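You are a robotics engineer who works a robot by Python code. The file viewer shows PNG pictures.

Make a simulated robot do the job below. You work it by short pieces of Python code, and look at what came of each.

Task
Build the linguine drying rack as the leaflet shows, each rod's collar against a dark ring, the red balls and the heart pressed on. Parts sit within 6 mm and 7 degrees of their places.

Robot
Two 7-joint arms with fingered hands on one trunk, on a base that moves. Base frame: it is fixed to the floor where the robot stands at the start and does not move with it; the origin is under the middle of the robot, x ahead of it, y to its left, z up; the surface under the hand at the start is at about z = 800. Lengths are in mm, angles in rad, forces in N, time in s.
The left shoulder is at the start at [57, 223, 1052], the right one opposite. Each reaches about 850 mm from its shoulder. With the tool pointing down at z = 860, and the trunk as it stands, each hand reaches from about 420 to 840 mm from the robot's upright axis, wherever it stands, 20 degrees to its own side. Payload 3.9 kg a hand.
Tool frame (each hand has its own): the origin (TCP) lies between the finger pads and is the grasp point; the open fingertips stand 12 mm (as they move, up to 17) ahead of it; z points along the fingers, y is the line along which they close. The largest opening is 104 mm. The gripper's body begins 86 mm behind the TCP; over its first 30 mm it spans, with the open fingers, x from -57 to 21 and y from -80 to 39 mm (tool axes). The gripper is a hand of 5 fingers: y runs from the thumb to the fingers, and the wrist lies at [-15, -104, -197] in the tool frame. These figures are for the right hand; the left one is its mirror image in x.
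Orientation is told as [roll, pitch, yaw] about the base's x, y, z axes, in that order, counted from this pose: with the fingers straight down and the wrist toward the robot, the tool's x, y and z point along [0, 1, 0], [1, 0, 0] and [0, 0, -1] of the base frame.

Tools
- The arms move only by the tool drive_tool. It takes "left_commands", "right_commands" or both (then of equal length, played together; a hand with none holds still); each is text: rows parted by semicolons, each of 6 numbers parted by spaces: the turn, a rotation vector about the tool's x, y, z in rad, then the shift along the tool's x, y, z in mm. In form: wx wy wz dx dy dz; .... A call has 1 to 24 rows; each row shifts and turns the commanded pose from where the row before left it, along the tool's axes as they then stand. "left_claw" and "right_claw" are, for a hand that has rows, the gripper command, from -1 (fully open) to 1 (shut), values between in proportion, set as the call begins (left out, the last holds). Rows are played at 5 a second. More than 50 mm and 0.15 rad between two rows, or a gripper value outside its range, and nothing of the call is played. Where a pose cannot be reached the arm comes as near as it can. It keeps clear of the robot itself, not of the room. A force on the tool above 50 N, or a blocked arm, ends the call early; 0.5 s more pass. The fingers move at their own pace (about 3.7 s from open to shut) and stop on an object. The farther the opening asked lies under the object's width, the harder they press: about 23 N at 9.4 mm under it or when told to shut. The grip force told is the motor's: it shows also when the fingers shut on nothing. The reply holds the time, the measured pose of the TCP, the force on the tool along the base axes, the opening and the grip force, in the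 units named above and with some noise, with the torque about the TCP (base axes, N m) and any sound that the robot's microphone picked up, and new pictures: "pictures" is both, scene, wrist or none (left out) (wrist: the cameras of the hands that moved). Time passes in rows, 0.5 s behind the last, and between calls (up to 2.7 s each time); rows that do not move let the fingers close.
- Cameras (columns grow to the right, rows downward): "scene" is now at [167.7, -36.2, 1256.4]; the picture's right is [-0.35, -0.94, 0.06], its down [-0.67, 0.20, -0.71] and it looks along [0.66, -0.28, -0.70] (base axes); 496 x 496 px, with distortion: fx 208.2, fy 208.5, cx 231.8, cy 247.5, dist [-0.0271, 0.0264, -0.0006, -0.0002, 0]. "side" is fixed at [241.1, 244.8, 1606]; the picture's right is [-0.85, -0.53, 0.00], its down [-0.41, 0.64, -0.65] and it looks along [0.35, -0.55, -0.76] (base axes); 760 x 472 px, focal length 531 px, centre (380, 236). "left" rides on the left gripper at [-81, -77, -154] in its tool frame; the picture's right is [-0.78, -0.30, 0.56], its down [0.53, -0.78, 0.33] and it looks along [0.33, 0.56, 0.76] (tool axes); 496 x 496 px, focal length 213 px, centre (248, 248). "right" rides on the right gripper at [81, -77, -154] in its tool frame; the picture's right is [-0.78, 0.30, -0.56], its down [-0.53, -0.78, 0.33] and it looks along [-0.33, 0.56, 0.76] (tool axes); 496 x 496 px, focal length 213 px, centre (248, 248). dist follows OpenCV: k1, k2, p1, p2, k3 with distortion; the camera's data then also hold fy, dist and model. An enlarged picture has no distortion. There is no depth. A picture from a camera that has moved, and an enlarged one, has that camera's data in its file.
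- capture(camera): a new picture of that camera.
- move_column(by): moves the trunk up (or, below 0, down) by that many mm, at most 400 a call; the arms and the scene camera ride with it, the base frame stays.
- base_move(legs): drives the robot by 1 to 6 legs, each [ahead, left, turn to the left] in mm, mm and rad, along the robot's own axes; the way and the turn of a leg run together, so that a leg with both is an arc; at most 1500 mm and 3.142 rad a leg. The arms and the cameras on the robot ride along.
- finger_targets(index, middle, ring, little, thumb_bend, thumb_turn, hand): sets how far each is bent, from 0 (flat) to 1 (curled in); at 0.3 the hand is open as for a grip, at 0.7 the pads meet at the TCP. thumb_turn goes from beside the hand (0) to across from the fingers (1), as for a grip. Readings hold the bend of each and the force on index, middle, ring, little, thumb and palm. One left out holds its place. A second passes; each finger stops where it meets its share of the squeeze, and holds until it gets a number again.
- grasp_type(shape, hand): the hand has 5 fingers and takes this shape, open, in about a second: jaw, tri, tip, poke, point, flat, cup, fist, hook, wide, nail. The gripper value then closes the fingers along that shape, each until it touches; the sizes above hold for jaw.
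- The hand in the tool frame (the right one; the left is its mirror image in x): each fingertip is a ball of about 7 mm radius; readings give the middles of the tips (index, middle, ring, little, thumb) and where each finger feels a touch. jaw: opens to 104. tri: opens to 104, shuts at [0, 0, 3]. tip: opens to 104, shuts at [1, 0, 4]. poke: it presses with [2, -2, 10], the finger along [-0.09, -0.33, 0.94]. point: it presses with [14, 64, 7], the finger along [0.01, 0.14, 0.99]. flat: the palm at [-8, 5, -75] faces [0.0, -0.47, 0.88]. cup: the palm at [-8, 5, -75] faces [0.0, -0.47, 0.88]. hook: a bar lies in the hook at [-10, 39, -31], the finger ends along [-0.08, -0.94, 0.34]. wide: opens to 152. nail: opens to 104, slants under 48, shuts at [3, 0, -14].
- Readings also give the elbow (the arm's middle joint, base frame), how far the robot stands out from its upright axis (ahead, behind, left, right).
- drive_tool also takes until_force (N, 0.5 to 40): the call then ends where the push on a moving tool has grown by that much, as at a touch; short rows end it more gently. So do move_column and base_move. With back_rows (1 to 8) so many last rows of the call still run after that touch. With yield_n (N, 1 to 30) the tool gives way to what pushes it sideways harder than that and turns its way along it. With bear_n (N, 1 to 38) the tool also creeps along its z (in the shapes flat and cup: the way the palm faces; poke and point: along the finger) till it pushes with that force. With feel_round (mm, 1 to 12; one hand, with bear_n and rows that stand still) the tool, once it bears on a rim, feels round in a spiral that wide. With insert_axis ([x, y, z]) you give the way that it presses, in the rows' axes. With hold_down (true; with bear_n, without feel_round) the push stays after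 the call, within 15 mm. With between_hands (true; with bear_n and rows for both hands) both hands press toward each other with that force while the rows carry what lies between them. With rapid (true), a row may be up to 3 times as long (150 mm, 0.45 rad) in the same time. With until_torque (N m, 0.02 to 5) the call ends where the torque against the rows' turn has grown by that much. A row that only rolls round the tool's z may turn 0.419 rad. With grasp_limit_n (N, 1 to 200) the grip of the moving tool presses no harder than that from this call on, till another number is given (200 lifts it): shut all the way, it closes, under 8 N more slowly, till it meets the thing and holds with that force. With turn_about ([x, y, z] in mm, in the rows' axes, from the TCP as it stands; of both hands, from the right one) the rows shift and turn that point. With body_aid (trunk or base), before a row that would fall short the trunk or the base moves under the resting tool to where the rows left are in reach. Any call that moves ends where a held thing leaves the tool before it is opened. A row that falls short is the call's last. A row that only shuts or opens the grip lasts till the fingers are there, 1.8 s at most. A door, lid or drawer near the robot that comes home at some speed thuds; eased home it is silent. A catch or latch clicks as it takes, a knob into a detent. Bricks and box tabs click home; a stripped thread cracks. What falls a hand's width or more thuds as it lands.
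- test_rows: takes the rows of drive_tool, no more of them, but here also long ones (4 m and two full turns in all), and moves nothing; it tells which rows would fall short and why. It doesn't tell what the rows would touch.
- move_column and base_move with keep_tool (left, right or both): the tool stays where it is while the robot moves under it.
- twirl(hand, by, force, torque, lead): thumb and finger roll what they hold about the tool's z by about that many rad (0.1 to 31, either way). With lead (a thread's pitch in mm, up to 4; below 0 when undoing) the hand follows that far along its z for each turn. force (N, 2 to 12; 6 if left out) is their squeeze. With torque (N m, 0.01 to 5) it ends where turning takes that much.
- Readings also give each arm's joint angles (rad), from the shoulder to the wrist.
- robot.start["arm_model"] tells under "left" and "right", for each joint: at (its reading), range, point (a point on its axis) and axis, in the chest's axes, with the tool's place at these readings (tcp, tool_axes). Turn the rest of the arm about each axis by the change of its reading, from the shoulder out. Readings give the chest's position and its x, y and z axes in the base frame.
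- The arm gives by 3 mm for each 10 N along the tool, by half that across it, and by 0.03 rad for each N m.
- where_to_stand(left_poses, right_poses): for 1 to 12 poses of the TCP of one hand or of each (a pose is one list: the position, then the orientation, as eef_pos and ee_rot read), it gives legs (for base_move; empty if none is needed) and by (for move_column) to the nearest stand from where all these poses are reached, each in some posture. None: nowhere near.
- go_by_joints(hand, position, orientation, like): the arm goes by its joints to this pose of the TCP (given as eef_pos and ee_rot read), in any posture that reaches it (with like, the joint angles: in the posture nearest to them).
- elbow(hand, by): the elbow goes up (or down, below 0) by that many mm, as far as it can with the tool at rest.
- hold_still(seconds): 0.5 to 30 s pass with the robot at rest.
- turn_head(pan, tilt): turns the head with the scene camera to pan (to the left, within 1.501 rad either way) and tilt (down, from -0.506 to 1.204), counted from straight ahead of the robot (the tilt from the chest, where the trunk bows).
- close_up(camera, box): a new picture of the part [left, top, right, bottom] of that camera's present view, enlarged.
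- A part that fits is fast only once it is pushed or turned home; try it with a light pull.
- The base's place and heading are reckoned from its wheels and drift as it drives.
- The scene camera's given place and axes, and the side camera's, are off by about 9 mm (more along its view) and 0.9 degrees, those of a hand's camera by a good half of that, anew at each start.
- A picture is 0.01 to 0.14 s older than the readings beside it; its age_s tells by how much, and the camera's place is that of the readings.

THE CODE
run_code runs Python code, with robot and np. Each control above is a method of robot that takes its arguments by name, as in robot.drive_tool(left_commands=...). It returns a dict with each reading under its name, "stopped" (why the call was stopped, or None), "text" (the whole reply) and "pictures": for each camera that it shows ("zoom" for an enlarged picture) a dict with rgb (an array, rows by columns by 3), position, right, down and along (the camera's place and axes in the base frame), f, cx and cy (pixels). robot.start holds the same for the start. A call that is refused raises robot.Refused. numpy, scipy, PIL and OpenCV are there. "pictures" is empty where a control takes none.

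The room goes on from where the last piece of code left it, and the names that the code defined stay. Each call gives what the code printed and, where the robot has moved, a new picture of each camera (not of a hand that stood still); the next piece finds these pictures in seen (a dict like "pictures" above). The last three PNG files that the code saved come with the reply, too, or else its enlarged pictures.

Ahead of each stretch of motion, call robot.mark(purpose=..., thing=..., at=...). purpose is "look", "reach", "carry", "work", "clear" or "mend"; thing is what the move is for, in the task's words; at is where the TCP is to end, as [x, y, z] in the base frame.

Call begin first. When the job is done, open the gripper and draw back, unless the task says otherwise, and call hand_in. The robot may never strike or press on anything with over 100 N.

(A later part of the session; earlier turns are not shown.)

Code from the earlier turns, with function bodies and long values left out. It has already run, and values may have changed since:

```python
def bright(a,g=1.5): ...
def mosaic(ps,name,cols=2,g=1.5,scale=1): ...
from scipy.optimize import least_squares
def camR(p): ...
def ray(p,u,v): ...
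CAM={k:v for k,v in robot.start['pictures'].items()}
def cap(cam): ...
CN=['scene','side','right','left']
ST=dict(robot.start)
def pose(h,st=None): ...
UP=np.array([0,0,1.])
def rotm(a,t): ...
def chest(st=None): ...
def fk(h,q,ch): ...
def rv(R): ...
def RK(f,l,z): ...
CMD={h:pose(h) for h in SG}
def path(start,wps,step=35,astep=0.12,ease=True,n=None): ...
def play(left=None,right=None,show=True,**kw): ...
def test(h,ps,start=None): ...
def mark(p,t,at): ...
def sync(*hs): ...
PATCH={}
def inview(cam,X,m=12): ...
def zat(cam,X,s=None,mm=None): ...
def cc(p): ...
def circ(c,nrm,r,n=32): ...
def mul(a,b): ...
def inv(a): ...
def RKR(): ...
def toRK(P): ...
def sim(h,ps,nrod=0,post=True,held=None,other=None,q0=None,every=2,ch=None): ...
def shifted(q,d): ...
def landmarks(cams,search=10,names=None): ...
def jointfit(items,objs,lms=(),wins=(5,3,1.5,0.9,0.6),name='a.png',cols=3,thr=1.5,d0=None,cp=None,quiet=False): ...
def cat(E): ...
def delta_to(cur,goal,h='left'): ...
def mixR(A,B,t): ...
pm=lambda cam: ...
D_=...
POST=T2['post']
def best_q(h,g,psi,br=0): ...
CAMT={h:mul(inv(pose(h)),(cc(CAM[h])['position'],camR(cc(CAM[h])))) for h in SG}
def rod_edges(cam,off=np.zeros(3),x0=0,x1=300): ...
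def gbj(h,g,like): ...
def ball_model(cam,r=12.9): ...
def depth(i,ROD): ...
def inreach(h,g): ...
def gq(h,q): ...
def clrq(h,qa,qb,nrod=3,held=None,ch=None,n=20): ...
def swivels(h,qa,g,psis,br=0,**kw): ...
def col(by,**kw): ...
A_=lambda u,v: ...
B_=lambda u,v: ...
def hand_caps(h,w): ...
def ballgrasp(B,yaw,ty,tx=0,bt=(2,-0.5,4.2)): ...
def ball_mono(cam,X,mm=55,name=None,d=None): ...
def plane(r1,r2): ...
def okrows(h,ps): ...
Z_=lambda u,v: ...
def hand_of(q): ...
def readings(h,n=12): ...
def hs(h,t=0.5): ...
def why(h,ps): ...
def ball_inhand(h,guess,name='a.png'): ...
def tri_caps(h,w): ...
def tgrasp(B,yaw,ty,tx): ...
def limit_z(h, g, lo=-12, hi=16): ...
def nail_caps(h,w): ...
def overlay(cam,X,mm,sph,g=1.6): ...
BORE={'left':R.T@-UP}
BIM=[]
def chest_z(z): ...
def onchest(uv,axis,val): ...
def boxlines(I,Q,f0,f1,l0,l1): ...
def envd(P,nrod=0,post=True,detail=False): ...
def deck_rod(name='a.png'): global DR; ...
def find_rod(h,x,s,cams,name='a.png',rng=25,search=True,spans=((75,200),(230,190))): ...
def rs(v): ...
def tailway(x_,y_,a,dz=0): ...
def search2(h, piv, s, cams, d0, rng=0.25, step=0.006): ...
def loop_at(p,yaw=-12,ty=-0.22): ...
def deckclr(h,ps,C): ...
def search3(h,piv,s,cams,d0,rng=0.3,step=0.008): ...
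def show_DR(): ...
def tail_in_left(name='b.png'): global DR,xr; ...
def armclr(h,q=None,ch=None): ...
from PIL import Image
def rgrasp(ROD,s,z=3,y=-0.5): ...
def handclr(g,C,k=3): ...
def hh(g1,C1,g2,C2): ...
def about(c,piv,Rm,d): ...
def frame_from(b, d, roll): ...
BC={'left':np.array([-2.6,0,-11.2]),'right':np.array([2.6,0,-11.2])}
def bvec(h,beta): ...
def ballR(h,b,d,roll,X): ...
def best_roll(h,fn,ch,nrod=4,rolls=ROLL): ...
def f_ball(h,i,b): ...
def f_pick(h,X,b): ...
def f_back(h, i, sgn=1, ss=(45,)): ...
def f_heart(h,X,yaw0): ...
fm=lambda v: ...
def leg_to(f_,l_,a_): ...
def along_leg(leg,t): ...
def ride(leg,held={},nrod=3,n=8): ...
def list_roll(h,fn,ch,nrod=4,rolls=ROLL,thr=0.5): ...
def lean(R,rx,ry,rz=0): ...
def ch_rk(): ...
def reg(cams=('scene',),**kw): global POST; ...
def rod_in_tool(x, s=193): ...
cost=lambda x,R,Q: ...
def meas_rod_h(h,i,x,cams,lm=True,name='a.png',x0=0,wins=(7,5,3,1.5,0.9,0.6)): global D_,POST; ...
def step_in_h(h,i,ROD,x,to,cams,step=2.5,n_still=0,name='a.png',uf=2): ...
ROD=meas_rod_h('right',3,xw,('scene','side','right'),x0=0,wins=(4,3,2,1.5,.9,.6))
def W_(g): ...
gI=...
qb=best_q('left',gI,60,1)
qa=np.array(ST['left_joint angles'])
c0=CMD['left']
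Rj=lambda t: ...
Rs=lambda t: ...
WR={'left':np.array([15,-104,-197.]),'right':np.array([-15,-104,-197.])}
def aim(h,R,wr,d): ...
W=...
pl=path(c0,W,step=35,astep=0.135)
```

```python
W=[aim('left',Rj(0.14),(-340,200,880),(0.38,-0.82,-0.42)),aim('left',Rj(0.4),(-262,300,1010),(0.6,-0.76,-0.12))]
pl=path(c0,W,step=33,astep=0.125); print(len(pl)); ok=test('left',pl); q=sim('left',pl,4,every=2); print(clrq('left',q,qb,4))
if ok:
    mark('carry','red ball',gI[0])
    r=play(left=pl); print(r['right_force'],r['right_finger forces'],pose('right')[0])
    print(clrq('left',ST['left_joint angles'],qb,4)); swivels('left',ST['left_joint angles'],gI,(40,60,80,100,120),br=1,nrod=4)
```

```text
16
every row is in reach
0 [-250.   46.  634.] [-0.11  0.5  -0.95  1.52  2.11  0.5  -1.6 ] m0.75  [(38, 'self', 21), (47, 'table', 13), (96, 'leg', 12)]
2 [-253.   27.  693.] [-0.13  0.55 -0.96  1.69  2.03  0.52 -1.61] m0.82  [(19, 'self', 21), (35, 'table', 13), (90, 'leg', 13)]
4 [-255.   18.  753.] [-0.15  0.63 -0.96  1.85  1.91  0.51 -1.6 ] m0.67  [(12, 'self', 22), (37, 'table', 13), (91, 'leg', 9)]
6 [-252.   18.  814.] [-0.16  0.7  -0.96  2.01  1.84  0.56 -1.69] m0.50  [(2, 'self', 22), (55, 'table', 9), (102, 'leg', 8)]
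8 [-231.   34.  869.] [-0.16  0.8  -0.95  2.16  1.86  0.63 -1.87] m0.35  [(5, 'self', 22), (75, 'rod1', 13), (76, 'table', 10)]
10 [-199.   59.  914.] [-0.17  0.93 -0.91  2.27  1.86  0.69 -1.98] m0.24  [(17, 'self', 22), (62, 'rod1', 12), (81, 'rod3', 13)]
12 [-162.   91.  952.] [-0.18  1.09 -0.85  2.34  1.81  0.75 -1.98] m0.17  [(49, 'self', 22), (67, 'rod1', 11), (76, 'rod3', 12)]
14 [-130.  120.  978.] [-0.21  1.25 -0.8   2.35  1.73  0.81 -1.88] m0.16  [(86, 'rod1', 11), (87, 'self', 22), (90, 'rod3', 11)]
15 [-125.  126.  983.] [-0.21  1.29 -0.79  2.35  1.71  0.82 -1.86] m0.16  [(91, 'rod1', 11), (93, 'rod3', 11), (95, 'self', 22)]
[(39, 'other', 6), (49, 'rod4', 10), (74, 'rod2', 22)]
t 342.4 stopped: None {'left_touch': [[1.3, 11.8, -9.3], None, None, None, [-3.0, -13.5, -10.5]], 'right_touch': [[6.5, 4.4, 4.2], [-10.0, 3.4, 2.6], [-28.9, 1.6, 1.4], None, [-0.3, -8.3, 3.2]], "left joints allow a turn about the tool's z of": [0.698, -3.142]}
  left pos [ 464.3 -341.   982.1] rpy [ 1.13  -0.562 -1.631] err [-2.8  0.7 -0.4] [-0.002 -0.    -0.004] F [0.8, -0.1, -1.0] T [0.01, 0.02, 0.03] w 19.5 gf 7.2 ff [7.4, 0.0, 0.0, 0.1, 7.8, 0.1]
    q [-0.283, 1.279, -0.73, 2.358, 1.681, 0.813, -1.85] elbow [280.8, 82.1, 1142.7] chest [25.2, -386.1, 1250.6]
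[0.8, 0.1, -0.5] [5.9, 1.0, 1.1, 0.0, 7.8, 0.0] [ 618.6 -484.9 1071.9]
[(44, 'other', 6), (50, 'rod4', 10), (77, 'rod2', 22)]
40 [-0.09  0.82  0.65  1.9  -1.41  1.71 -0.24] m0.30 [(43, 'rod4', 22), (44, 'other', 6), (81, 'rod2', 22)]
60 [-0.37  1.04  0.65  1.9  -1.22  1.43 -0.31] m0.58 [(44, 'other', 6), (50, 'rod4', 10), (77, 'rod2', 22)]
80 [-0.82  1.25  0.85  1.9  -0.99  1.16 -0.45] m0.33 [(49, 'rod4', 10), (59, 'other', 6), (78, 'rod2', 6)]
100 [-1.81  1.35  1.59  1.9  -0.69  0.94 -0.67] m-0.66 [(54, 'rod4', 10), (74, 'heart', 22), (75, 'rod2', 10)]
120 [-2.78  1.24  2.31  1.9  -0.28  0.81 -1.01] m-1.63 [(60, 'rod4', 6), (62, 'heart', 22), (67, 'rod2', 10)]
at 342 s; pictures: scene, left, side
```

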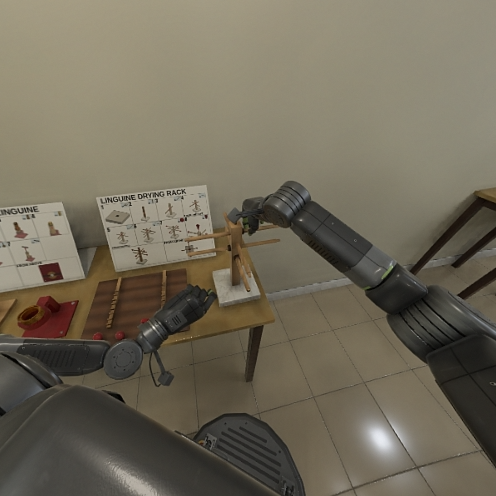

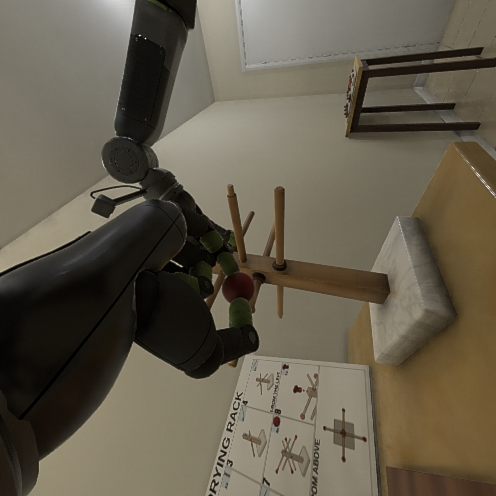

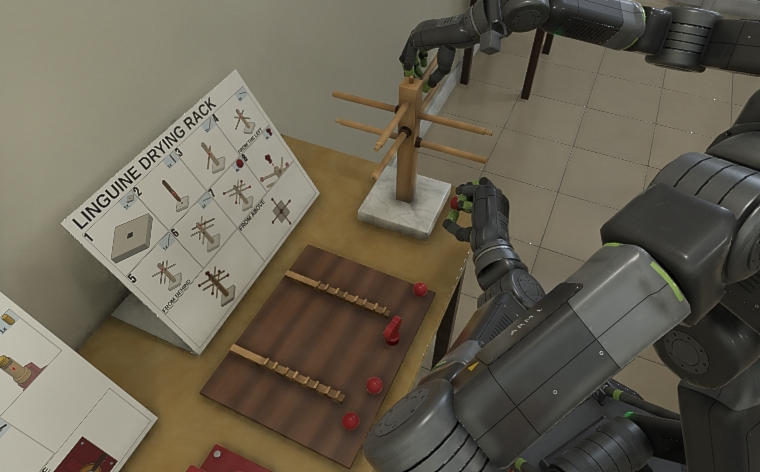

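```python
def view_ball(h,cams,mm=60,name='c.png',b=None,g=1.7):
    for c_ in CN: cap(c_)
    L=hand_of(CAM[h]); Bc=L[0]+L[1]@BC[h]; ims=[]
    for c_ in cams:
        if not inview(c_,Bc): print(c_,'not in view'); continue
        q=zat(c_,Bc,mm=mm); d=(cc(q)['position']-Bc)@L[1]; d/=np.linalg.norm(d); print(c_,'seen from',d.round(2),'angle to bore',np.degrees(np.arccos(d@BORE[h])).round()); ims.append(q)
    mosaic(ims,name,cols=len(ims),g=g); return ims
ims=view_ball('left',('scene','right','side','left'))
```

```text
scene seen from [ 0.33  0.56 -0.77] angle to bore 124.0
right not in view
side seen from [ 0.73 -0.16 -0.66] angle to bore 108.0
left seen from [-0.46 -0.42 -0.79] angle to bore 155.0
at 342 s; pictures: none, as the robot has not moved
```

```python
_mosaic=mosaic
def mosaic(ps,name,cols=2,g=1.5,scale=1):
    ims=[(p['rgb'] if isinstance(p,dict) else p) for p in ps]; ims=[np.asarray(i)[:,132:628] if np.asarray(i).shape[1]==760 else i for i in ims]; _mosaic(ims,name,cols,g,scale)
mosaic(ims,'c.png',cols=3,g=1.7)
```

```text
at 342 s; pictures: c.png
```

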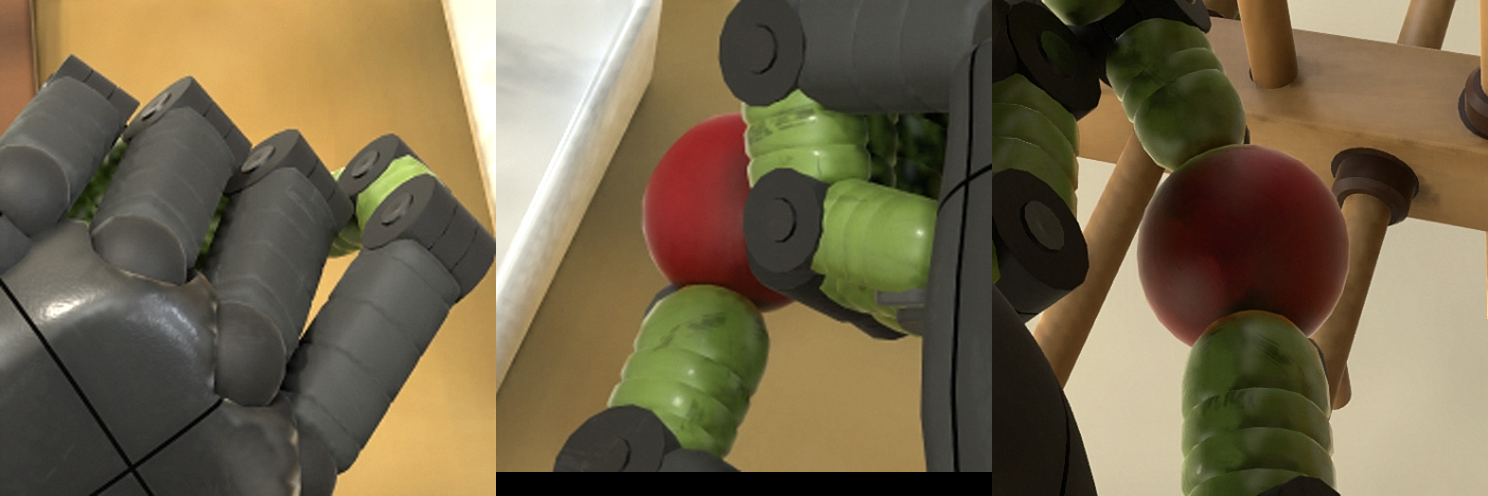

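```python
mark('carry','red ball',gI[0])
r=gbj('left',gI,qb); print(r['right_force'],r['right_finger forces'],pose('right')[0])
ims=view_ball('left',('scene','right','side','left'))
```

```text
Traceback (most recent call last):
  File "code224", line 2, in <module>
    r=gbj('left',gI,qb); print(r['right_force'],r['right_finger forces'],pose('right')[0])
  File "code72", line 3, in gbj
    r=upd(robot.go_by_joints(hand=h,position=[float(v) for v in g[0]],orientation=[float(v) for v in R2rpy(g[1])],like=[float(v) for v in like])); CMD[h]=g; brief(r,(h,))
          ~~~~~~~~~~~~~~~~~~^^^^^^^^^^^^^^^^^^^^^^^^^^^^^^^^^^^^^^^^^^^^^^^^^^^^^^^^^^^^^^^^^^^^^^^^^^^^^^^^^^^^^^^^^^^^^^^^^^^^^^^^^^^^^^^^^^^^
Refused: it found no way there; nothing moved
at 342 s; pictures: scene, side
```

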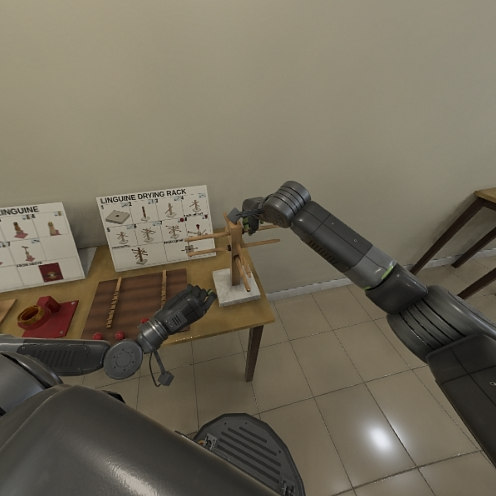

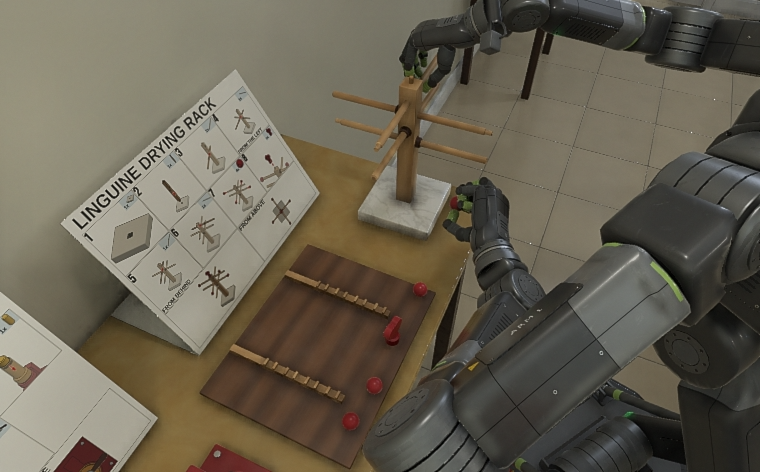

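```python
sync('left'); c0=CMD['left']
dI=np.array([-0.08,-0.99,0.08]); dI/=np.linalg.norm(dI)
for roll in (-40,-20,0,20,60,80,100,120,140):
    gI=W_(ballR('left',BORE['left'],dI,np.radians(roll),[-15,245,1073])); gE=W_(ballR('left',BORE['left'],[0,-1,0],np.radians(roll),[0,150,1070]))
    pl=path(c0,[gI],step=33,astep=0.125); print('roll',roll,'angle %.2f'%np.linalg.norm(rv(gI[1]@c0[1].T)),len(pl),why('left',(pl+[gE])[-24:])[:40])
    q=sim('left',pl,4,every=100); sim('left',path(gI,[gE],step=20),4,q0=q,every=100)
```

```text
roll -40 angle 2.13 19 every row is in reach
left fingertips at
0 [-124.  130.  985.] [-0.28  1.32 -0.72  2.34  1.64  0.8  -1.72] m0.17  [(95, 'rod2', 8), (97, 'self', 22), (98, 'rod1', 11)]
18 [ -18.  234. 1075.] [ 0.16  1.11 -0.7   1.28  0.69  1.59  1.58] m0.42  [(32, 'tray', 21), (47, 'rod4', 8), (67, 'table', 21)]
0 [ -16.  225. 1075.] [ 0.17  1.1  -0.7   1.28  0.68  1.56  1.57] m0.45  [(33, 'tray', 21), (38, 'rod4', 8), (68, 'table', 21)]
6 [  -2.  139. 1071.] [ 0.28  0.99 -0.71  1.33  0.6   1.29  1.47] m0.71  [(-3, 'rod4', 10), (15, 'rod2', 14), (42, 'tray', 21)]
roll -20 angle 1.91 17 every row is in reach
left fingertips at
0 [-124.  131.  985.] [-0.28  1.32 -0.72  2.34  1.63  0.8  -1.71] m0.18  [(95, 'rod2', 8), (98, 'rod1', 11), (99, 'rod3', 11)]
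16 [ -18.  234. 1075.] [ 0.31  1.03 -0.68  1.08  0.47  1.77  1.47] m0.24  [(41, 'tray', 21), (48, 'rod4', 8), (76, 'table', 21)]
0 [ -16.  225. 1074.] [ 0.31  1.02 -0.68  1.09  0.46  1.74  1.46] m0.26  [(40, 'rod4', 8), (42, 'tray', 21), (76, 'rod2', 10)]
6 [  -2.  139. 1071.] [ 0.41  0.92 -0.69  1.14  0.36  1.49  1.39] m0.51  [(-3, 'rod4', 10), (11, 'rod2', 14), (51, 'tray', 21)]
roll 0 angle 1.71 16 every row is in reach
left fingertips at
0 [-124.  131.  985.] [-0.28  1.33 -0.72  2.34  1.62  0.79 -1.71] m0.18  [(95, 'rod2', 8), (99, 'rod1', 11), (99, 'rod3', 11)]
15 [ -18.  234. 1074.] [ 0.45  0.98 -0.66  0.93  0.27  1.94  1.31] m0.06  [(50, 'rod4', 8), (66, 'tray', 21), (81, 'rod2', 10)]
0 [ -17.  225. 1074.] [ 0.46  0.97 -0.66  0.93  0.25  1.92  1.3 ] m0.09  [(42, 'rod4', 8), (67, 'tray', 21), (74, 'rod2', 10)]
6 [  -2.  139. 1070.] [ 0.55  0.88 -0.68  0.98  0.14  1.68  1.26] m0.33  [(-3, 'rod4', 10), (15, 'rod2', 14), (76, 'tray', 21)]
roll 20 angle 1.56 15 left hand would fall short: row 15 (row 
0 [-123.  131.  985.] [-0.28  1.33 -0.72  2.33  1.62  0.79 -1.71] m0.18  [(95, 'rod2', 8), (99, 'rod1', 11), (99, 'rod3', 11)]
14 [ -18.  234. 1073.] [ 0.35  0.95 -0.29  0.95 -0.07  1.97  1.17] m0.04 FAIL [(64, 'rod4', 8), (90, 'rod2', 10), (99, 'self', 0)]
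0 [ -16.  225. 1073.] [ 0.39  0.91 -0.29  0.94 -0.12  1.97  1.19] m0.04 FAIL [(53, 'rod4', 8), (79, 'rod2', 10), (99, 'self', 0)]
6 [  -2.  139. 1069.] [ 0.65  0.86 -0.65  0.91 -0.08  1.81  1.07] m0.20  [(-3, 'rod4', 10), (24, 'rod2', 14), (99, 'leaf', 21)]
roll 60 angle 1.42 13 every row is in reach
left fingertips at
0 [-123.  132.  986.] [-0.27  1.34 -0.72  2.33  1.6   0.78 -1.71] m0.18  [(95, 'rod2', 8), (99, 'self', 0), (100, 'rod1', 11)]
12 [ -17.  234. 1072.] [ 1.22  1.24 -1.63  1.05  0.    1.97  0.2 ] m0.04 FAIL [(53, 'rod4', 10), (80, 'rod2', 10), (99, 'self', 0)]
0 [ -16.  225. 1072.] [ 1.22  1.21 -1.62  1.03  0.    1.97  0.22] m0.04  [(45, 'rod4', 10), (73, 'rod2', 10), (99, 'self', 0)]
6 [  -1.  139. 1068.] [ 1.24  1.09 -1.56  1.06 -0.03  1.74  0.33] m0.27  [(-3, 'rod4', 10), (34, 'rod2', 10), (99, 'self', 0)]
roll 80 angle 1.45 14 every row is in reach
left fingertips at
0 [-123.  131.  986.] [-0.27  1.33 -0.73  2.33  1.61  0.79 -1.75] m0.18  [(95, 'rod2', 8), (99, 'rod1', 11), (99, 'self', 0)]
13 [ -16.  234. 1072.] [ 0.53  1.17 -0.42  1.19 -0.54  1.94  0.28] m0.07  [(54, 'rod4', 10), (83, 'rod2', 10), (99, 'self', 0)]
0 [ -15.  225. 1071.] [ 0.55  1.17 -0.45  1.2  -0.55  1.91  0.29] m0.10  [(46, 'rod4', 10), (76, 'rod2', 10), (99, 'self', 0)]
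6 [  -0.  139. 1068.] [ 0.74  1.05 -0.6   1.24 -0.64  1.71  0.43] m0.30  [(-3, 'rod4', 10), (38, 'rod2', 10), (99, 'self', 0)]
roll 100 angle 1.55 14 every row is in reach
left fingertips at
0 [-123.  131.  986.] [-0.27  1.33 -0.73  2.33  1.62  0.79 -1.77] m0.18  [(96, 'rod2', 8), (98, 'rod1', 11), (99, 'self', 0)]
13 [ -16.  234. 1072.] [-0.74  1.9   0.16  1.4  -0.03  1.55 -0.51] m0.41  [(55, 'rod4', 10), (86, 'rod2', 10), (99, 'self', 0)]
0 [ -14.  225. 1071.] [-0.76  1.92  0.16  1.41 -0.01  1.52 -0.51] m0.39  [(46, 'rod4', 10), (79, 'rod2', 10), (99, 'self', 0)]
6 [   0.  139. 1068.] [-0.9   2.12  0.26  1.45  0.15  1.31 -0.44] m0.25  [(-3, 'rod4', 10), (34, 'rod2', 6), (99, 'self', 0)]
roll 120 angle 1.70 16 every row is in reach
left fingertips at
0 [-123.  131.  985.] [-0.27  1.32 -0.73  2.34  1.63  0.79 -1.8 ] m0.18  [(96, 'rod2', 8), (97, 'rod1', 11), (99, 'rod3', 11)]
15 [ -15.  234. 1072.] [-0.4   2.05 -0.3   1.61  0.09  1.25 -0.9 ] m0.51  [(55, 'rod4', 10), (85, 'rod2', 6), (99, 'self', 0)]
0 [ -13.  225. 1072.] [-0.42  2.05 -0.27  1.62  0.09  1.22 -0.88] m0.51  [(47, 'rod4', 10), (77, 'rod2', 6), (99, 'self', 0)]
6 [   1.  139. 1068.] [-0.65  2.16  0.03  1.66  0.14  1.   -0.71] m0.40  [(-3, 'rod4', 10), (30, 'rod2', 6), (99, 'self', 0)]
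roll 140 angle 1.89 17 every row is in reach
left fingertips at
0 [-124.  131.  985.] [-0.27  1.31 -0.73  2.34  1.64  0.79 -1.83] m0.17  [(96, 'rod1', 11), (97, 'rod2', 8), (98, 'rod3', 11)]
16 [ -14.  234. 1073.] [-0.27  2.18 -0.54  1.82  0.28  0.95 -1.34] m0.39  [(57, 'rod4', 10), (83, 'rod2', 6), (99, 'self', 0)]
0 [ -13.  225. 1072.] [-0.28  2.18 -0.51  1.83  0.27  0.92 -1.31] m0.39  [(48, 'rod4', 10), (75, 'rod2', 6), (99, 'self', 0)]
6 [   2.  139. 1069.] [-0.49  2.24 -0.16  1.87  0.28  0.67 -1.09] m0.32  [(-3, 'rod4', 10), (27, 'rod2', 11), (99, 'self', 0)]
at 342 s; pictures: scene, side
```

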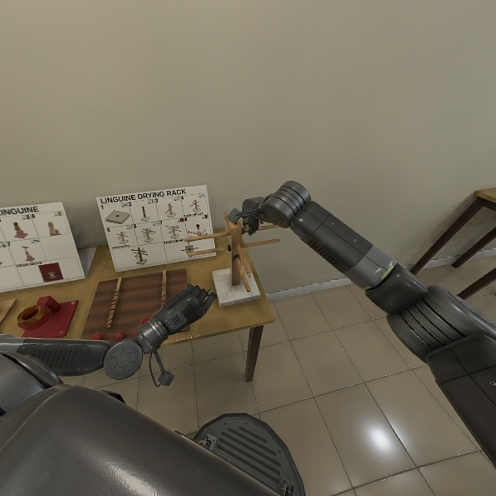

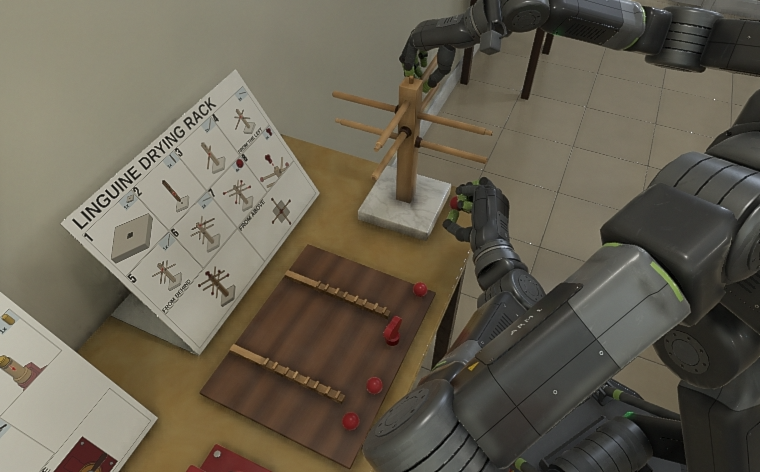

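```python
RL=np.radians(-35)
gI=W_(ballR('left',BORE['left'],dI,RL,[-12,240,1075]))
Wm=(RK(-75,190,1050),mixR(c0[1],gI[1],0.5))
pl=path(c0,[Wm,gI],step=33,astep=0.125); ok=test('left',pl); q=sim('left',pl,4,every=2)
```

```text
every row is in reach
0 [-125.  131.  987.] [-0.28  1.33 -0.72  2.35  1.64  0.8  -1.72] m0.17  [(95, 'rod2', 8), (98, 'self', 22), (99, 'rod3', 11)]
2 [-113.  148. 1006.] [-0.29  1.54 -0.7   2.3   1.44  0.87 -1.16] m0.22  [(80, 'rod4', 9), (82, 'rod2', 8), (99, 'self', 0)]
4 [-101.  163. 1023.] [-0.28  1.66 -0.71  2.19  1.24  0.97 -0.65] m0.32  [(61, 'rod4', 9), (73, 'rod2', 8), (99, 'self', 0)]
6 [ -89.  177. 1038.] [-0.27  1.68 -0.69  2.06  1.06  1.09 -0.22] m0.46  [(48, 'rod4', 9), (68, 'rod2', 8), (99, 'self', 0)]
8 [ -76.  189. 1049.] [-0.26  1.62 -0.63  1.9   0.9   1.19  0.18] m0.61  [(41, 'rod4', 9), (67, 'rod2', 8), (99, 'self', 0)]
10 [ -64.  200. 1058.] [-0.2   1.5  -0.58  1.74  0.75  1.27  0.55] m0.73  [(37, 'rod4', 8), (67, 'rod2', 8), (99, 'self', 0)]
12 [ -50.  210. 1066.] [-0.09  1.36 -0.57  1.58  0.63  1.37  0.9 ] m0.64  [(35, 'rod4', 8), (70, 'rod2', 8), (91, 'tray', 21)]
14 [ -36.  218. 1072.] [ 0.03  1.23 -0.59  1.43  0.58  1.47  1.2 ] m0.54  [(36, 'rod4', 8), (69, 'tray', 21), (73, 'rod2', 8)]
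16 [ -22.  226. 1076.] [ 0.14  1.11 -0.62  1.28  0.58  1.56  1.47] m0.44  [(40, 'rod4', 8), (46, 'tray', 21), (76, 'rod2', 8)]
18 [ -15.  229. 1077.] [ 0.18  1.06 -0.63  1.22  0.59  1.6   1.59] m0.41  [(35, 'tray', 21), (42, 'rod4', 8), (70, 'table', 21)]
at 342 s; pictures: scene, side
```

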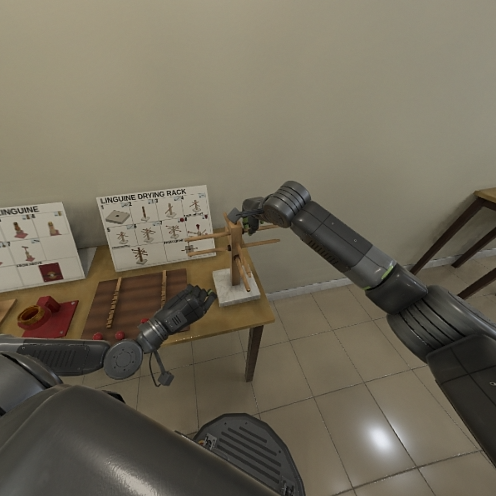

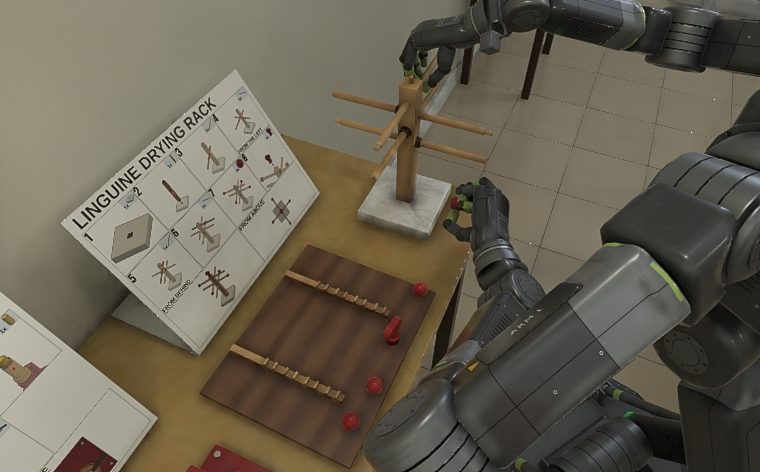

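```python
mark('carry','red ball',gI[0])
r=play(left=pl); print(r['right_force'],r['right_finger forces'],pose('right')[0])
ims=view_ball('left',('scene','right','side','left'))
```

```text
t 347.2 stopped: None {'left_touch': [[-0.3, 10.9, -10.6], None, None, None, [-3.0, -13.7, -9.9]], 'right_touch': [[6.1, 4.1, 3.3], [-10.2, 3.2, 3.2], [-27.9, 1.8, 2.6], None, [-0.7, -8.8, 2.7]], "left joints allow a turn about the tool's z of": [0.698, -1.571]}
  left pos [ 559.  -222.7 1077.6] rpy [-2.12  -0.959  0.194] err [-0.  -0.4  0.5] [ 0.002 -0.003  0.007] F [0.1, -0.9, 0.1] T [-0.04, 0.0, -0.01] w 18.8 gf 7.1 ff [5.9, 0.0, 0.1, 0.0, 6.5, 0.0]
    q [0.159, 1.07, -0.611, 1.241, 0.593, 1.595, 1.576] elbow [316.0, 30.6, 1088.5] chest [26.8, -386.0, 1250.6]
[0.1, 0.2, 0.7] [5.8, 1.1, 1.5, 0.0, 8.5, 0.0] [ 619.1 -485.  1071.7]
scene seen from [-0.75  0.09  0.65] angle to bore 73.0
right not in view
side seen from [-0.89  0.4  -0.22] angle to bore 124.0
left seen from [-0.46 -0.42 -0.79] angle to bore 155.0
at 347 s; pictures: scene, left, side, c.png
```

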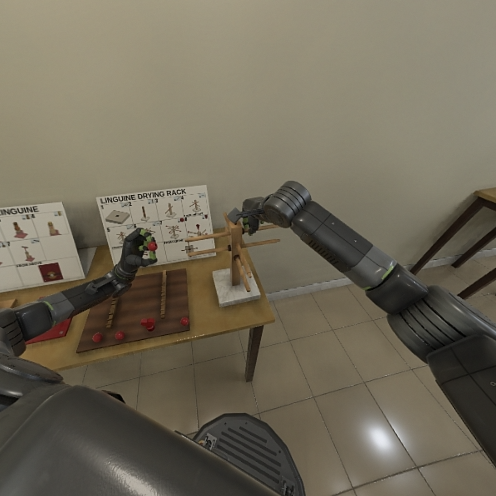

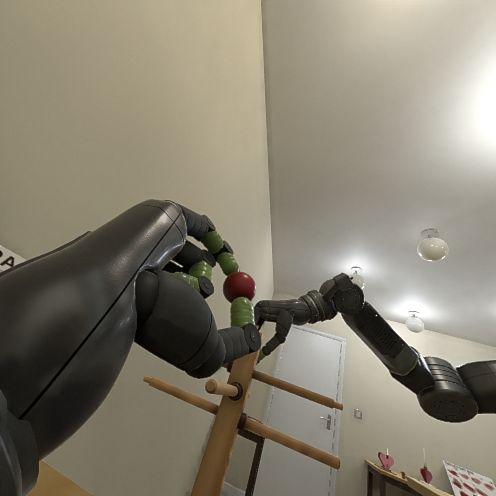

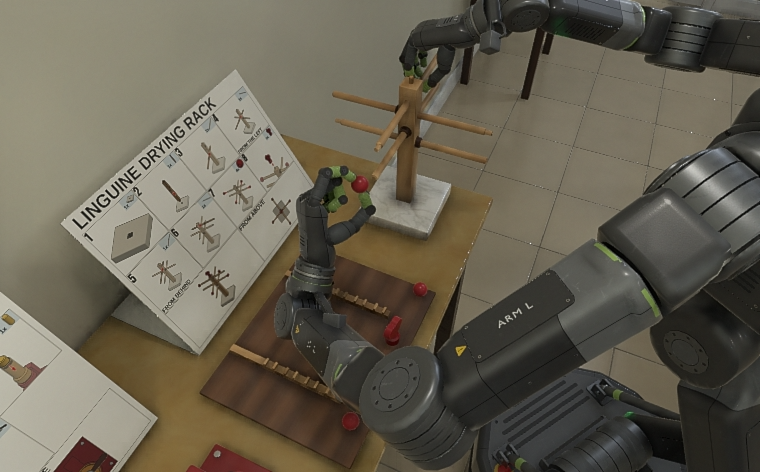

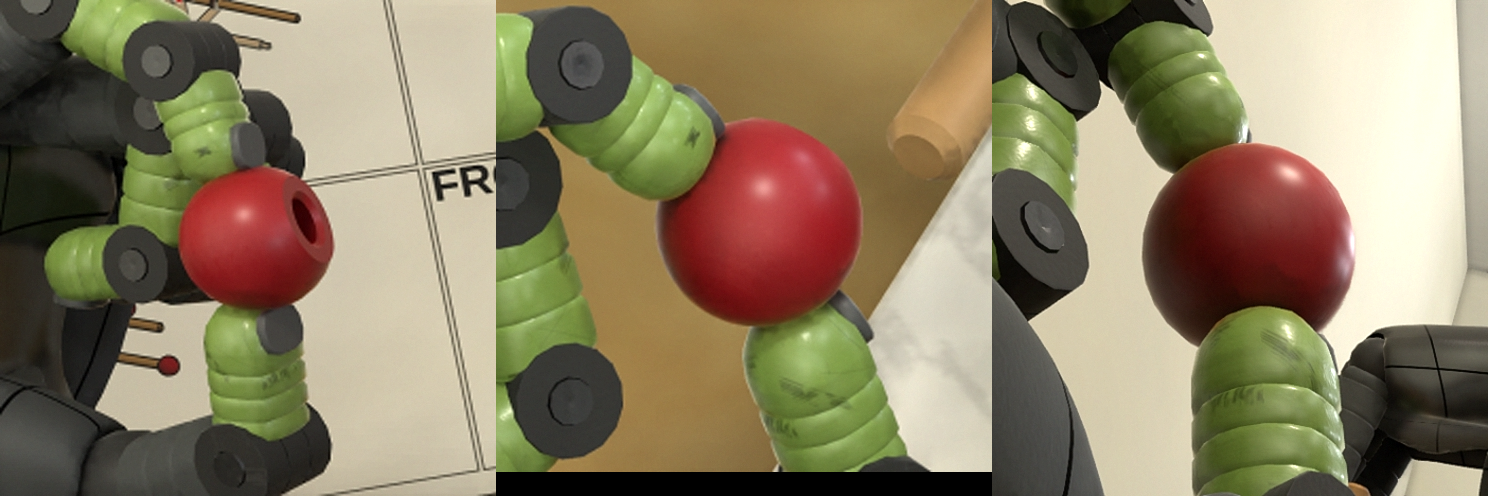

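```python
L=hand_of(CAM['left']); Bc=L[0]+L[1]@BC['left']
q=zat('scene',Bc,s=24); print(q['f'],np.linalg.norm(q['position']-Bc))
acc=np.mean([zat('scene',Bc,s=24)['rgb'].astype(float) for _ in range(4)],0).astype(np.uint8)
Image.fromarray(bright(acc,1.7)[140:340,156:356]).resize((1000,1000),Image.BICUBIC).save('c.png'); QB=q
```

```text
3164.1 599.7261718019123
at 347 s; pictures: c.png
```

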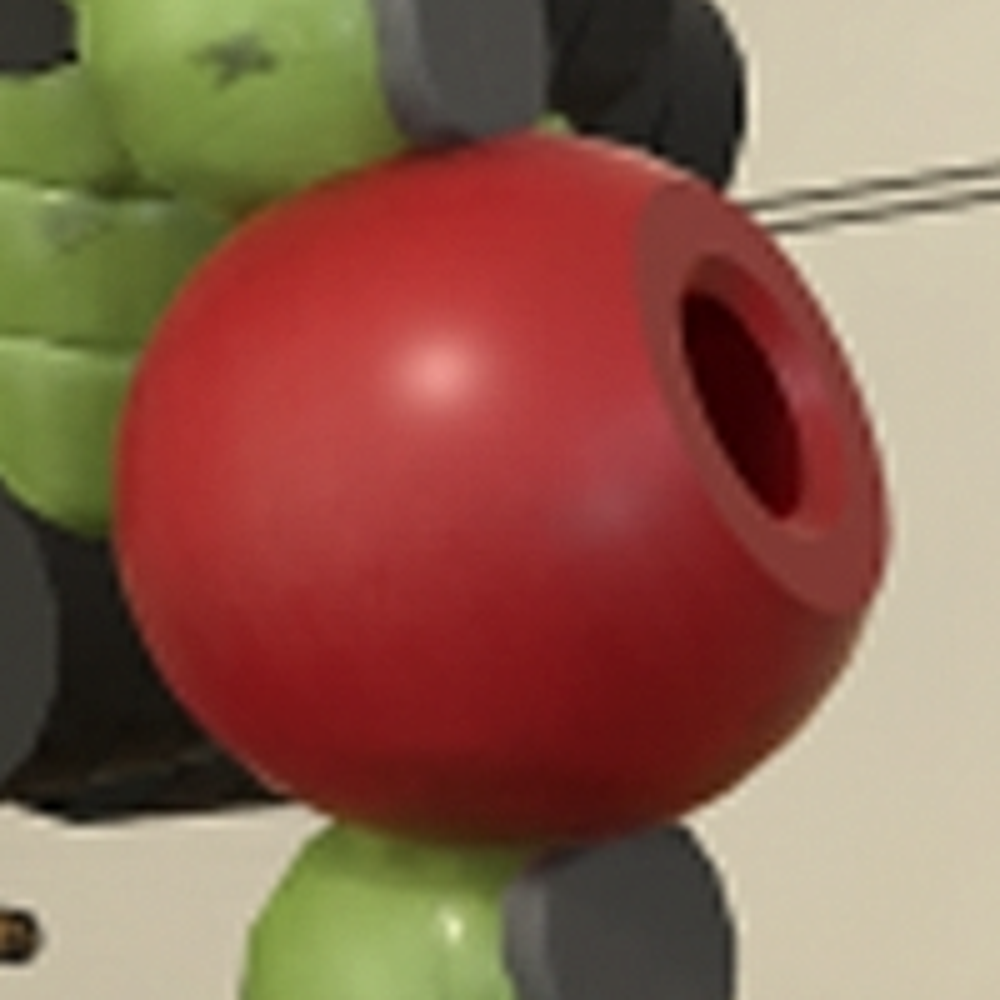

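```python
BIM.clear(); rr=[]
for c_ in ('scene','side','left'):
    Y,o,n=ball_mono(c_,Bc,name='b.png',d=D_[c_] if c_!='left' else None); rr.append((o,(Y-o)/np.linalg.norm(Y-o))); print(c_,toRK(Y),(Y-L[0])@L[1],n)
def tri_rays(rr):
    A=sum(np.eye(3)-np.outer(d,d) for o,d in rr); b=sum((np.eye(3)-np.outer(d,d))@o for o,d in rr); X=np.linalg.solve(A,b); return X,[round(float(np.linalg.norm(np.cross(X-o,d))),2) for o,d in rr]
Xb,e=tri_rays(rr[:2]); print(toRK(Xb),(Xb-L[0])@L[1],e)
pS=[(115,470),(130,370),(185,260),(310,180),(545,130),(640,160),(850,660),(790,745),(690,815),(560,845),(430,843),(300,805),(200,715),(135,590)]
pF=[(636,240),(655,192),(700,183),(760,218),(830,315),(875,440),(890,540),(868,605),(830,615),(770,590),(705,505),(660,400),(640,310)]
pC=[(680,300),(700,258),(730,255),(780,295),(825,375),(848,470),(835,530),(805,540),(770,515),(720,440),(690,365)]
Qs=shifted(cc(QB),D_['scene']); rays=lambda P:np.array([ray(Qs,156+(u+.5)/5-.5,140+(v+.5)/5-.5)[1] for u,v in P]); o=Qs['position']; dS,dF,dC=rays(pS),rays(pF),rays(pC)
def res(x):
    C=x[:3]; n=x[3:6]/np.linalg.norm(x[3:6]); R,h,rc=x[6:]; F=C+n*h
    rad=lambda D:np.linalg.norm(o+D*(((F-o)@n)/(D@n))[:,None]-F,axis=1)
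    return np.r_[np.linalg.norm(np.cross(C-o,dS),axis=1)-R,(rad(dF)-np.sqrt(R*R-h*h))*.6,(rad(dC)-rc)*.6,np.linalg.norm(C-o)-np.linalg.norm(Xb-o),np.linalg.norm(x[3:6])-1]
s=least_squares(res,np.r_[Xb,L[1]@BORE['left'],13,10.2,5.2]); nB=s.x[3:6]
print(s.x[6:],np.abs(s.fun).max(),'bore RK',nB@RKR(),'tool',nB@L[1],np.sqrt(np.diag(np.linalg.inv(s.jac.T@s.jac)))[3:6]*0.1)
```

```text
scene [ -18.645  234.455 1082.188] [-8.894  1.128 -4.162] 61
side [ -12.844  235.962 1077.477] [-3.196  0.613 -9.202] 65
left [ -13.092  238.438 1075.768] [ -3.776  -0.885 -11.757] 47
[ -12.835  235.893 1077.344] [-3.091  0.508 -9.185] [0.06, 0.06]
[12.968 10.033  5.366] 0.4120873459290344 bore RK [-0.063 -0.956  0.286] tool [0.293 0.181 0.939] [0.011 0.095 0.029]
at 347 s; pictures: b.png
```

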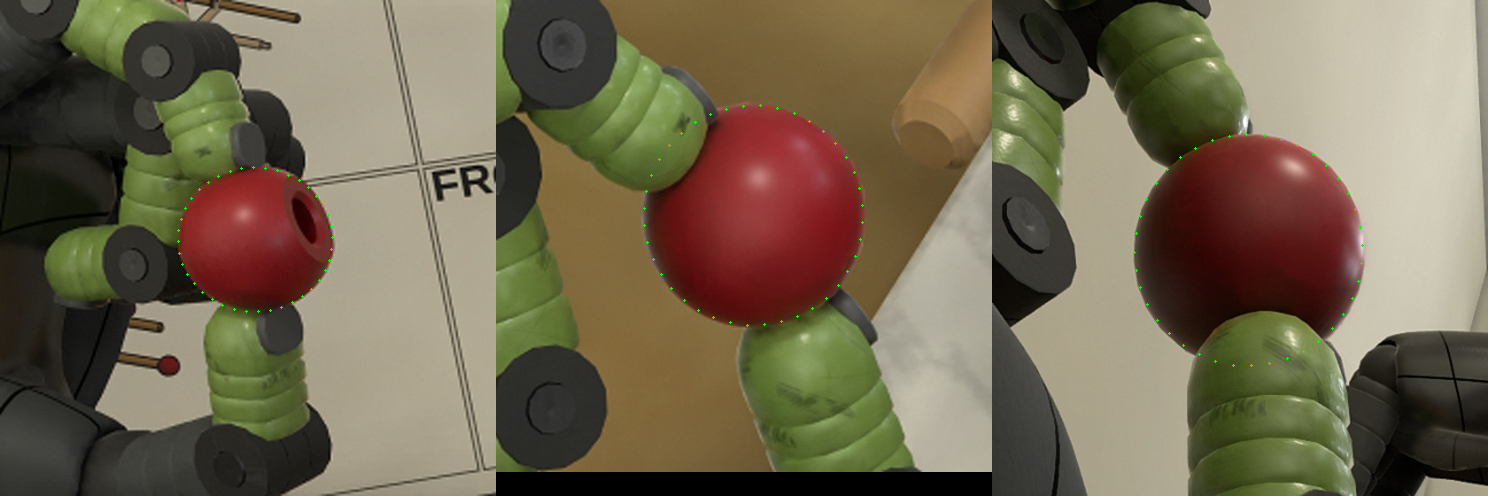

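```python
RB=12.9; BORE['left']=nB@L[1]
def knob_model(cam,fing=None):
    P,T=ball_model(cam,12.95); Ls=np.linalg.norm(cam); P,T=circ(cam*168/Ls/Ls,cam/Ls,12.95*np.sqrt(1-168/Ls/Ls),64); k=P[:,0]<9.8
    if fing is not None:
        for F,r_ in fing:
            d=P-cam; d/=np.linalg.norm(d,axis=1)[:,None]; k&=np.linalg.norm(np.cross(F-cam,d),axis=1)>r_
    E=[(P[k],T[k])]; ex=np.array([1.,0,0])
    if cam[0]>10+0.12*Ls: E+=[circ(ex*10,ex,8.2,32),circ(ex*10,ex,5.3,20)]
    else:
        P,T=circ(ex*10,ex,8.2,48); k=(P@cam>168) if cam[0]<10 else (P@cam<168); E.append((P[k],T[k]))
    return cat(E)
def frame_x(n,ref=UP):
    n=np.asarray(n,float)/np.linalg.norm(n); ref=ref if abs(n@ref)<0.9 else np.array([1.,0,0]); z=ref-n*(n@ref); z/=np.linalg.norm(z); return np.c_[n,np.cross(z,n),z]
def ball_goal(h,BALL,ROD,gap,rot=True):
    # gap: from the peg's tip to the ball's flat
    a=BALL[1][:,0]; b=ROD[1][:,0]; c=np.cross(a,b); Rr=rotm(c/np.linalg.norm(c),np.arctan2(np.linalg.norm(c),a@b)*float(rot))
    R=Rr@BALL[1]; return delta_to(BALL,(ROD[0]-b*gap-R[:,0]*10,R),h)
def meas_ball(h,i,xb,ROD,cams,name='a.png',wins=(4,2.5,1.5,.9,.6),pb=(4,4,4,.1,60,60),x0=None,hb=None):
    for c_ in CN: cap(c_)
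    H=hand_of(CAM[h]); B=mul(H,xb); Hb=mul(inv(B),H); tips=np.array(ST[h+'_fingertips'])
    fing=[(Hb[0]+Hb[1]@(tips[k]+[0,sg*a,-a*.66]),r_) for k,sg in ((0,1),(4,-1)) for a,r_ in ((0,9),(9,9),(18,11))]
    x0=max(0,((B[0]+B[1][:,0]*10-ROD[0])@ROD[1][:,0])+2) if x0 is None else x0
    km=lambda cam:knob_model(cam,fing)
    def rm(cam):
        P,T=rod_edges(cam,x0=x0); Cc=(B[0]-ROD[0])@ROD[1]; d=P-cam; dn=np.linalg.norm(d,axis=1); d/=dn[:,None]; k=(np.linalg.norm(np.cross(Cc-cam,d),axis=1)>14)|(dn<np.linalg.norm(Cc-cam)-6); k&=~((P[:,0]>130)&(P[:,0]<168)); return P[k],T[k]
    its=[(zat(c_,(B[0]+ROD[0])/2+ROD[1][:,0]*5,mm=65),{'ball':km,'rod':rm}) for c_ in cams]
    its+=[(zat(c_,ROD[0]+ROD[1][:,0]*90,mm=220),{'rod':rm,'post':pm}) for c_ in cams]
    lms=landmarks([c_ for c_ in cams if c_ in('scene','side')],names=[n for n in PATCH if n[0]=='p' and n!='pHole'])
    global POST
    T,D=jointfit(its,{'rod':ROD+((3,2,2,.1,10,10),),'post':POST+((2,2,.5,2,2,6),),'ball':B+(pb,)},lms,d0=D_,wins=wins,name=name,cols=len(cams),quiet=True); D_.update(D); POST=T['post']
    B=T['ball']; R_=T['rod']; F=B[0]+B[1][:,0]*10-R_[0]; ax=R_[1][:,0]; lat=F-ax*(F@ax)
    print('gap %.2f'%-(F@ax),'mouth off (RK)',(lat@RKR()).round(2),'bore-axis (RK)',((B[1][:,0]-ax)@RKR()).round(3),'| rod depth %.2f'%depth(i,R_),'post top',toRK(POST[0]+POST[1][:,2]*270).round(1))
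    Hc=hand_of(CAM[h]); Hd=mul((shifted(cc(CAM[h]),D_[h])['position'],camR(shifted(cc(CAM[h]),D_[h]))),inv(CAMT[h])); xx=mul(inv(Hd),B); print('ball in hand',xx[0].round(2),xx[1][:,0].round(3))
    return B,R_,mul(inv(H),B)
BALL=(Xb,frame_x(nB)); xb=mul(inv(L),BALL)
g=ball_goal('left',BALL,ROD,10); pl=path(CMD['left'],[g],step=14,astep=0.06); test('left',pl); sim('left',pl,4,every=3)
mark('carry','red ball',g[0])
r=play(left=pl); print(r['right_force'],r['right_finger forces'])
BALL,ROD,xb=meas_ball('left',3,xb,ROD,('scene','side','left','right'),wins=(5,4,2.5,1.5,.9,.6))
```

```text
every row is in reach
0 [ -14.  223. 1076.] [ 0.17  1.07 -0.62  1.24  0.57  1.57  1.58] m0.44  [(37, 'rod4', 8), (38, 'tray', 21), (73, 'rod2', 9)]
3 [  -7.  187. 1071.] [ 0.19  1.11 -0.63  1.33  0.52  1.36  1.53] m0.64  [(7, 'rod4', 7), (48, 'rod2', 10), (62, 'tray', 21)]
6 [  -2.  164. 1068.] [ 0.21  1.14 -0.64  1.39  0.49  1.22  1.51] m0.78  [(-3, 'rod4', 6), (34, 'rod2', 10), (79, 'tray', 21)]
t 348.9 stopped: None {'left_touch': [[0.3, 10.7, -9.8], None, None, None, [-3.0, -13.2, -10.1]], 'right_touch': [[6.1, 3.9, 4.8], [-10.2, 2.5, 3.6], [-27.8, 1.9, 2.7], None, [-0.4, -8.2, 2.7]], "left joints allow a turn about the tool's z of": [1.047, -1.396]}
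  left pos [ 582.5 -284.3 1069.9] rpy [-1.627 -0.918 -0.139] err [ 0.5 -0.2  1.7] [ 0.002 -0.005  0.004] F [0.5, 0.2, 0.0] T [0.02, 0.02, 0.0] w 18.8 gf 7.1 ff [5.9, 0.1, 0.0, 0.0, 6.5, 0.0]
    q [0.211, 1.15, -0.651, 1.398, 0.506, 1.229, 1.497] elbow [327.5, 38.8, 1114.2] chest [26.9, -386.1, 1250.6]
[-0.7, -0.4, -1.1] [5.8, 1.2, 1.4, 0.0, 8.6, 0.1]
gap 11.26 mouth off (RK) [0.36 0.   1.47] bore-axis (RK) [0.015 0.    0.009] | rod depth 166.52 post top [   0.8   -0.4 1099.5]
ball in hand [-2.48  0.16 -9.58] [0.294 0.186 0.937]
at 349 s; pictures: scene, left, side, a.png
```

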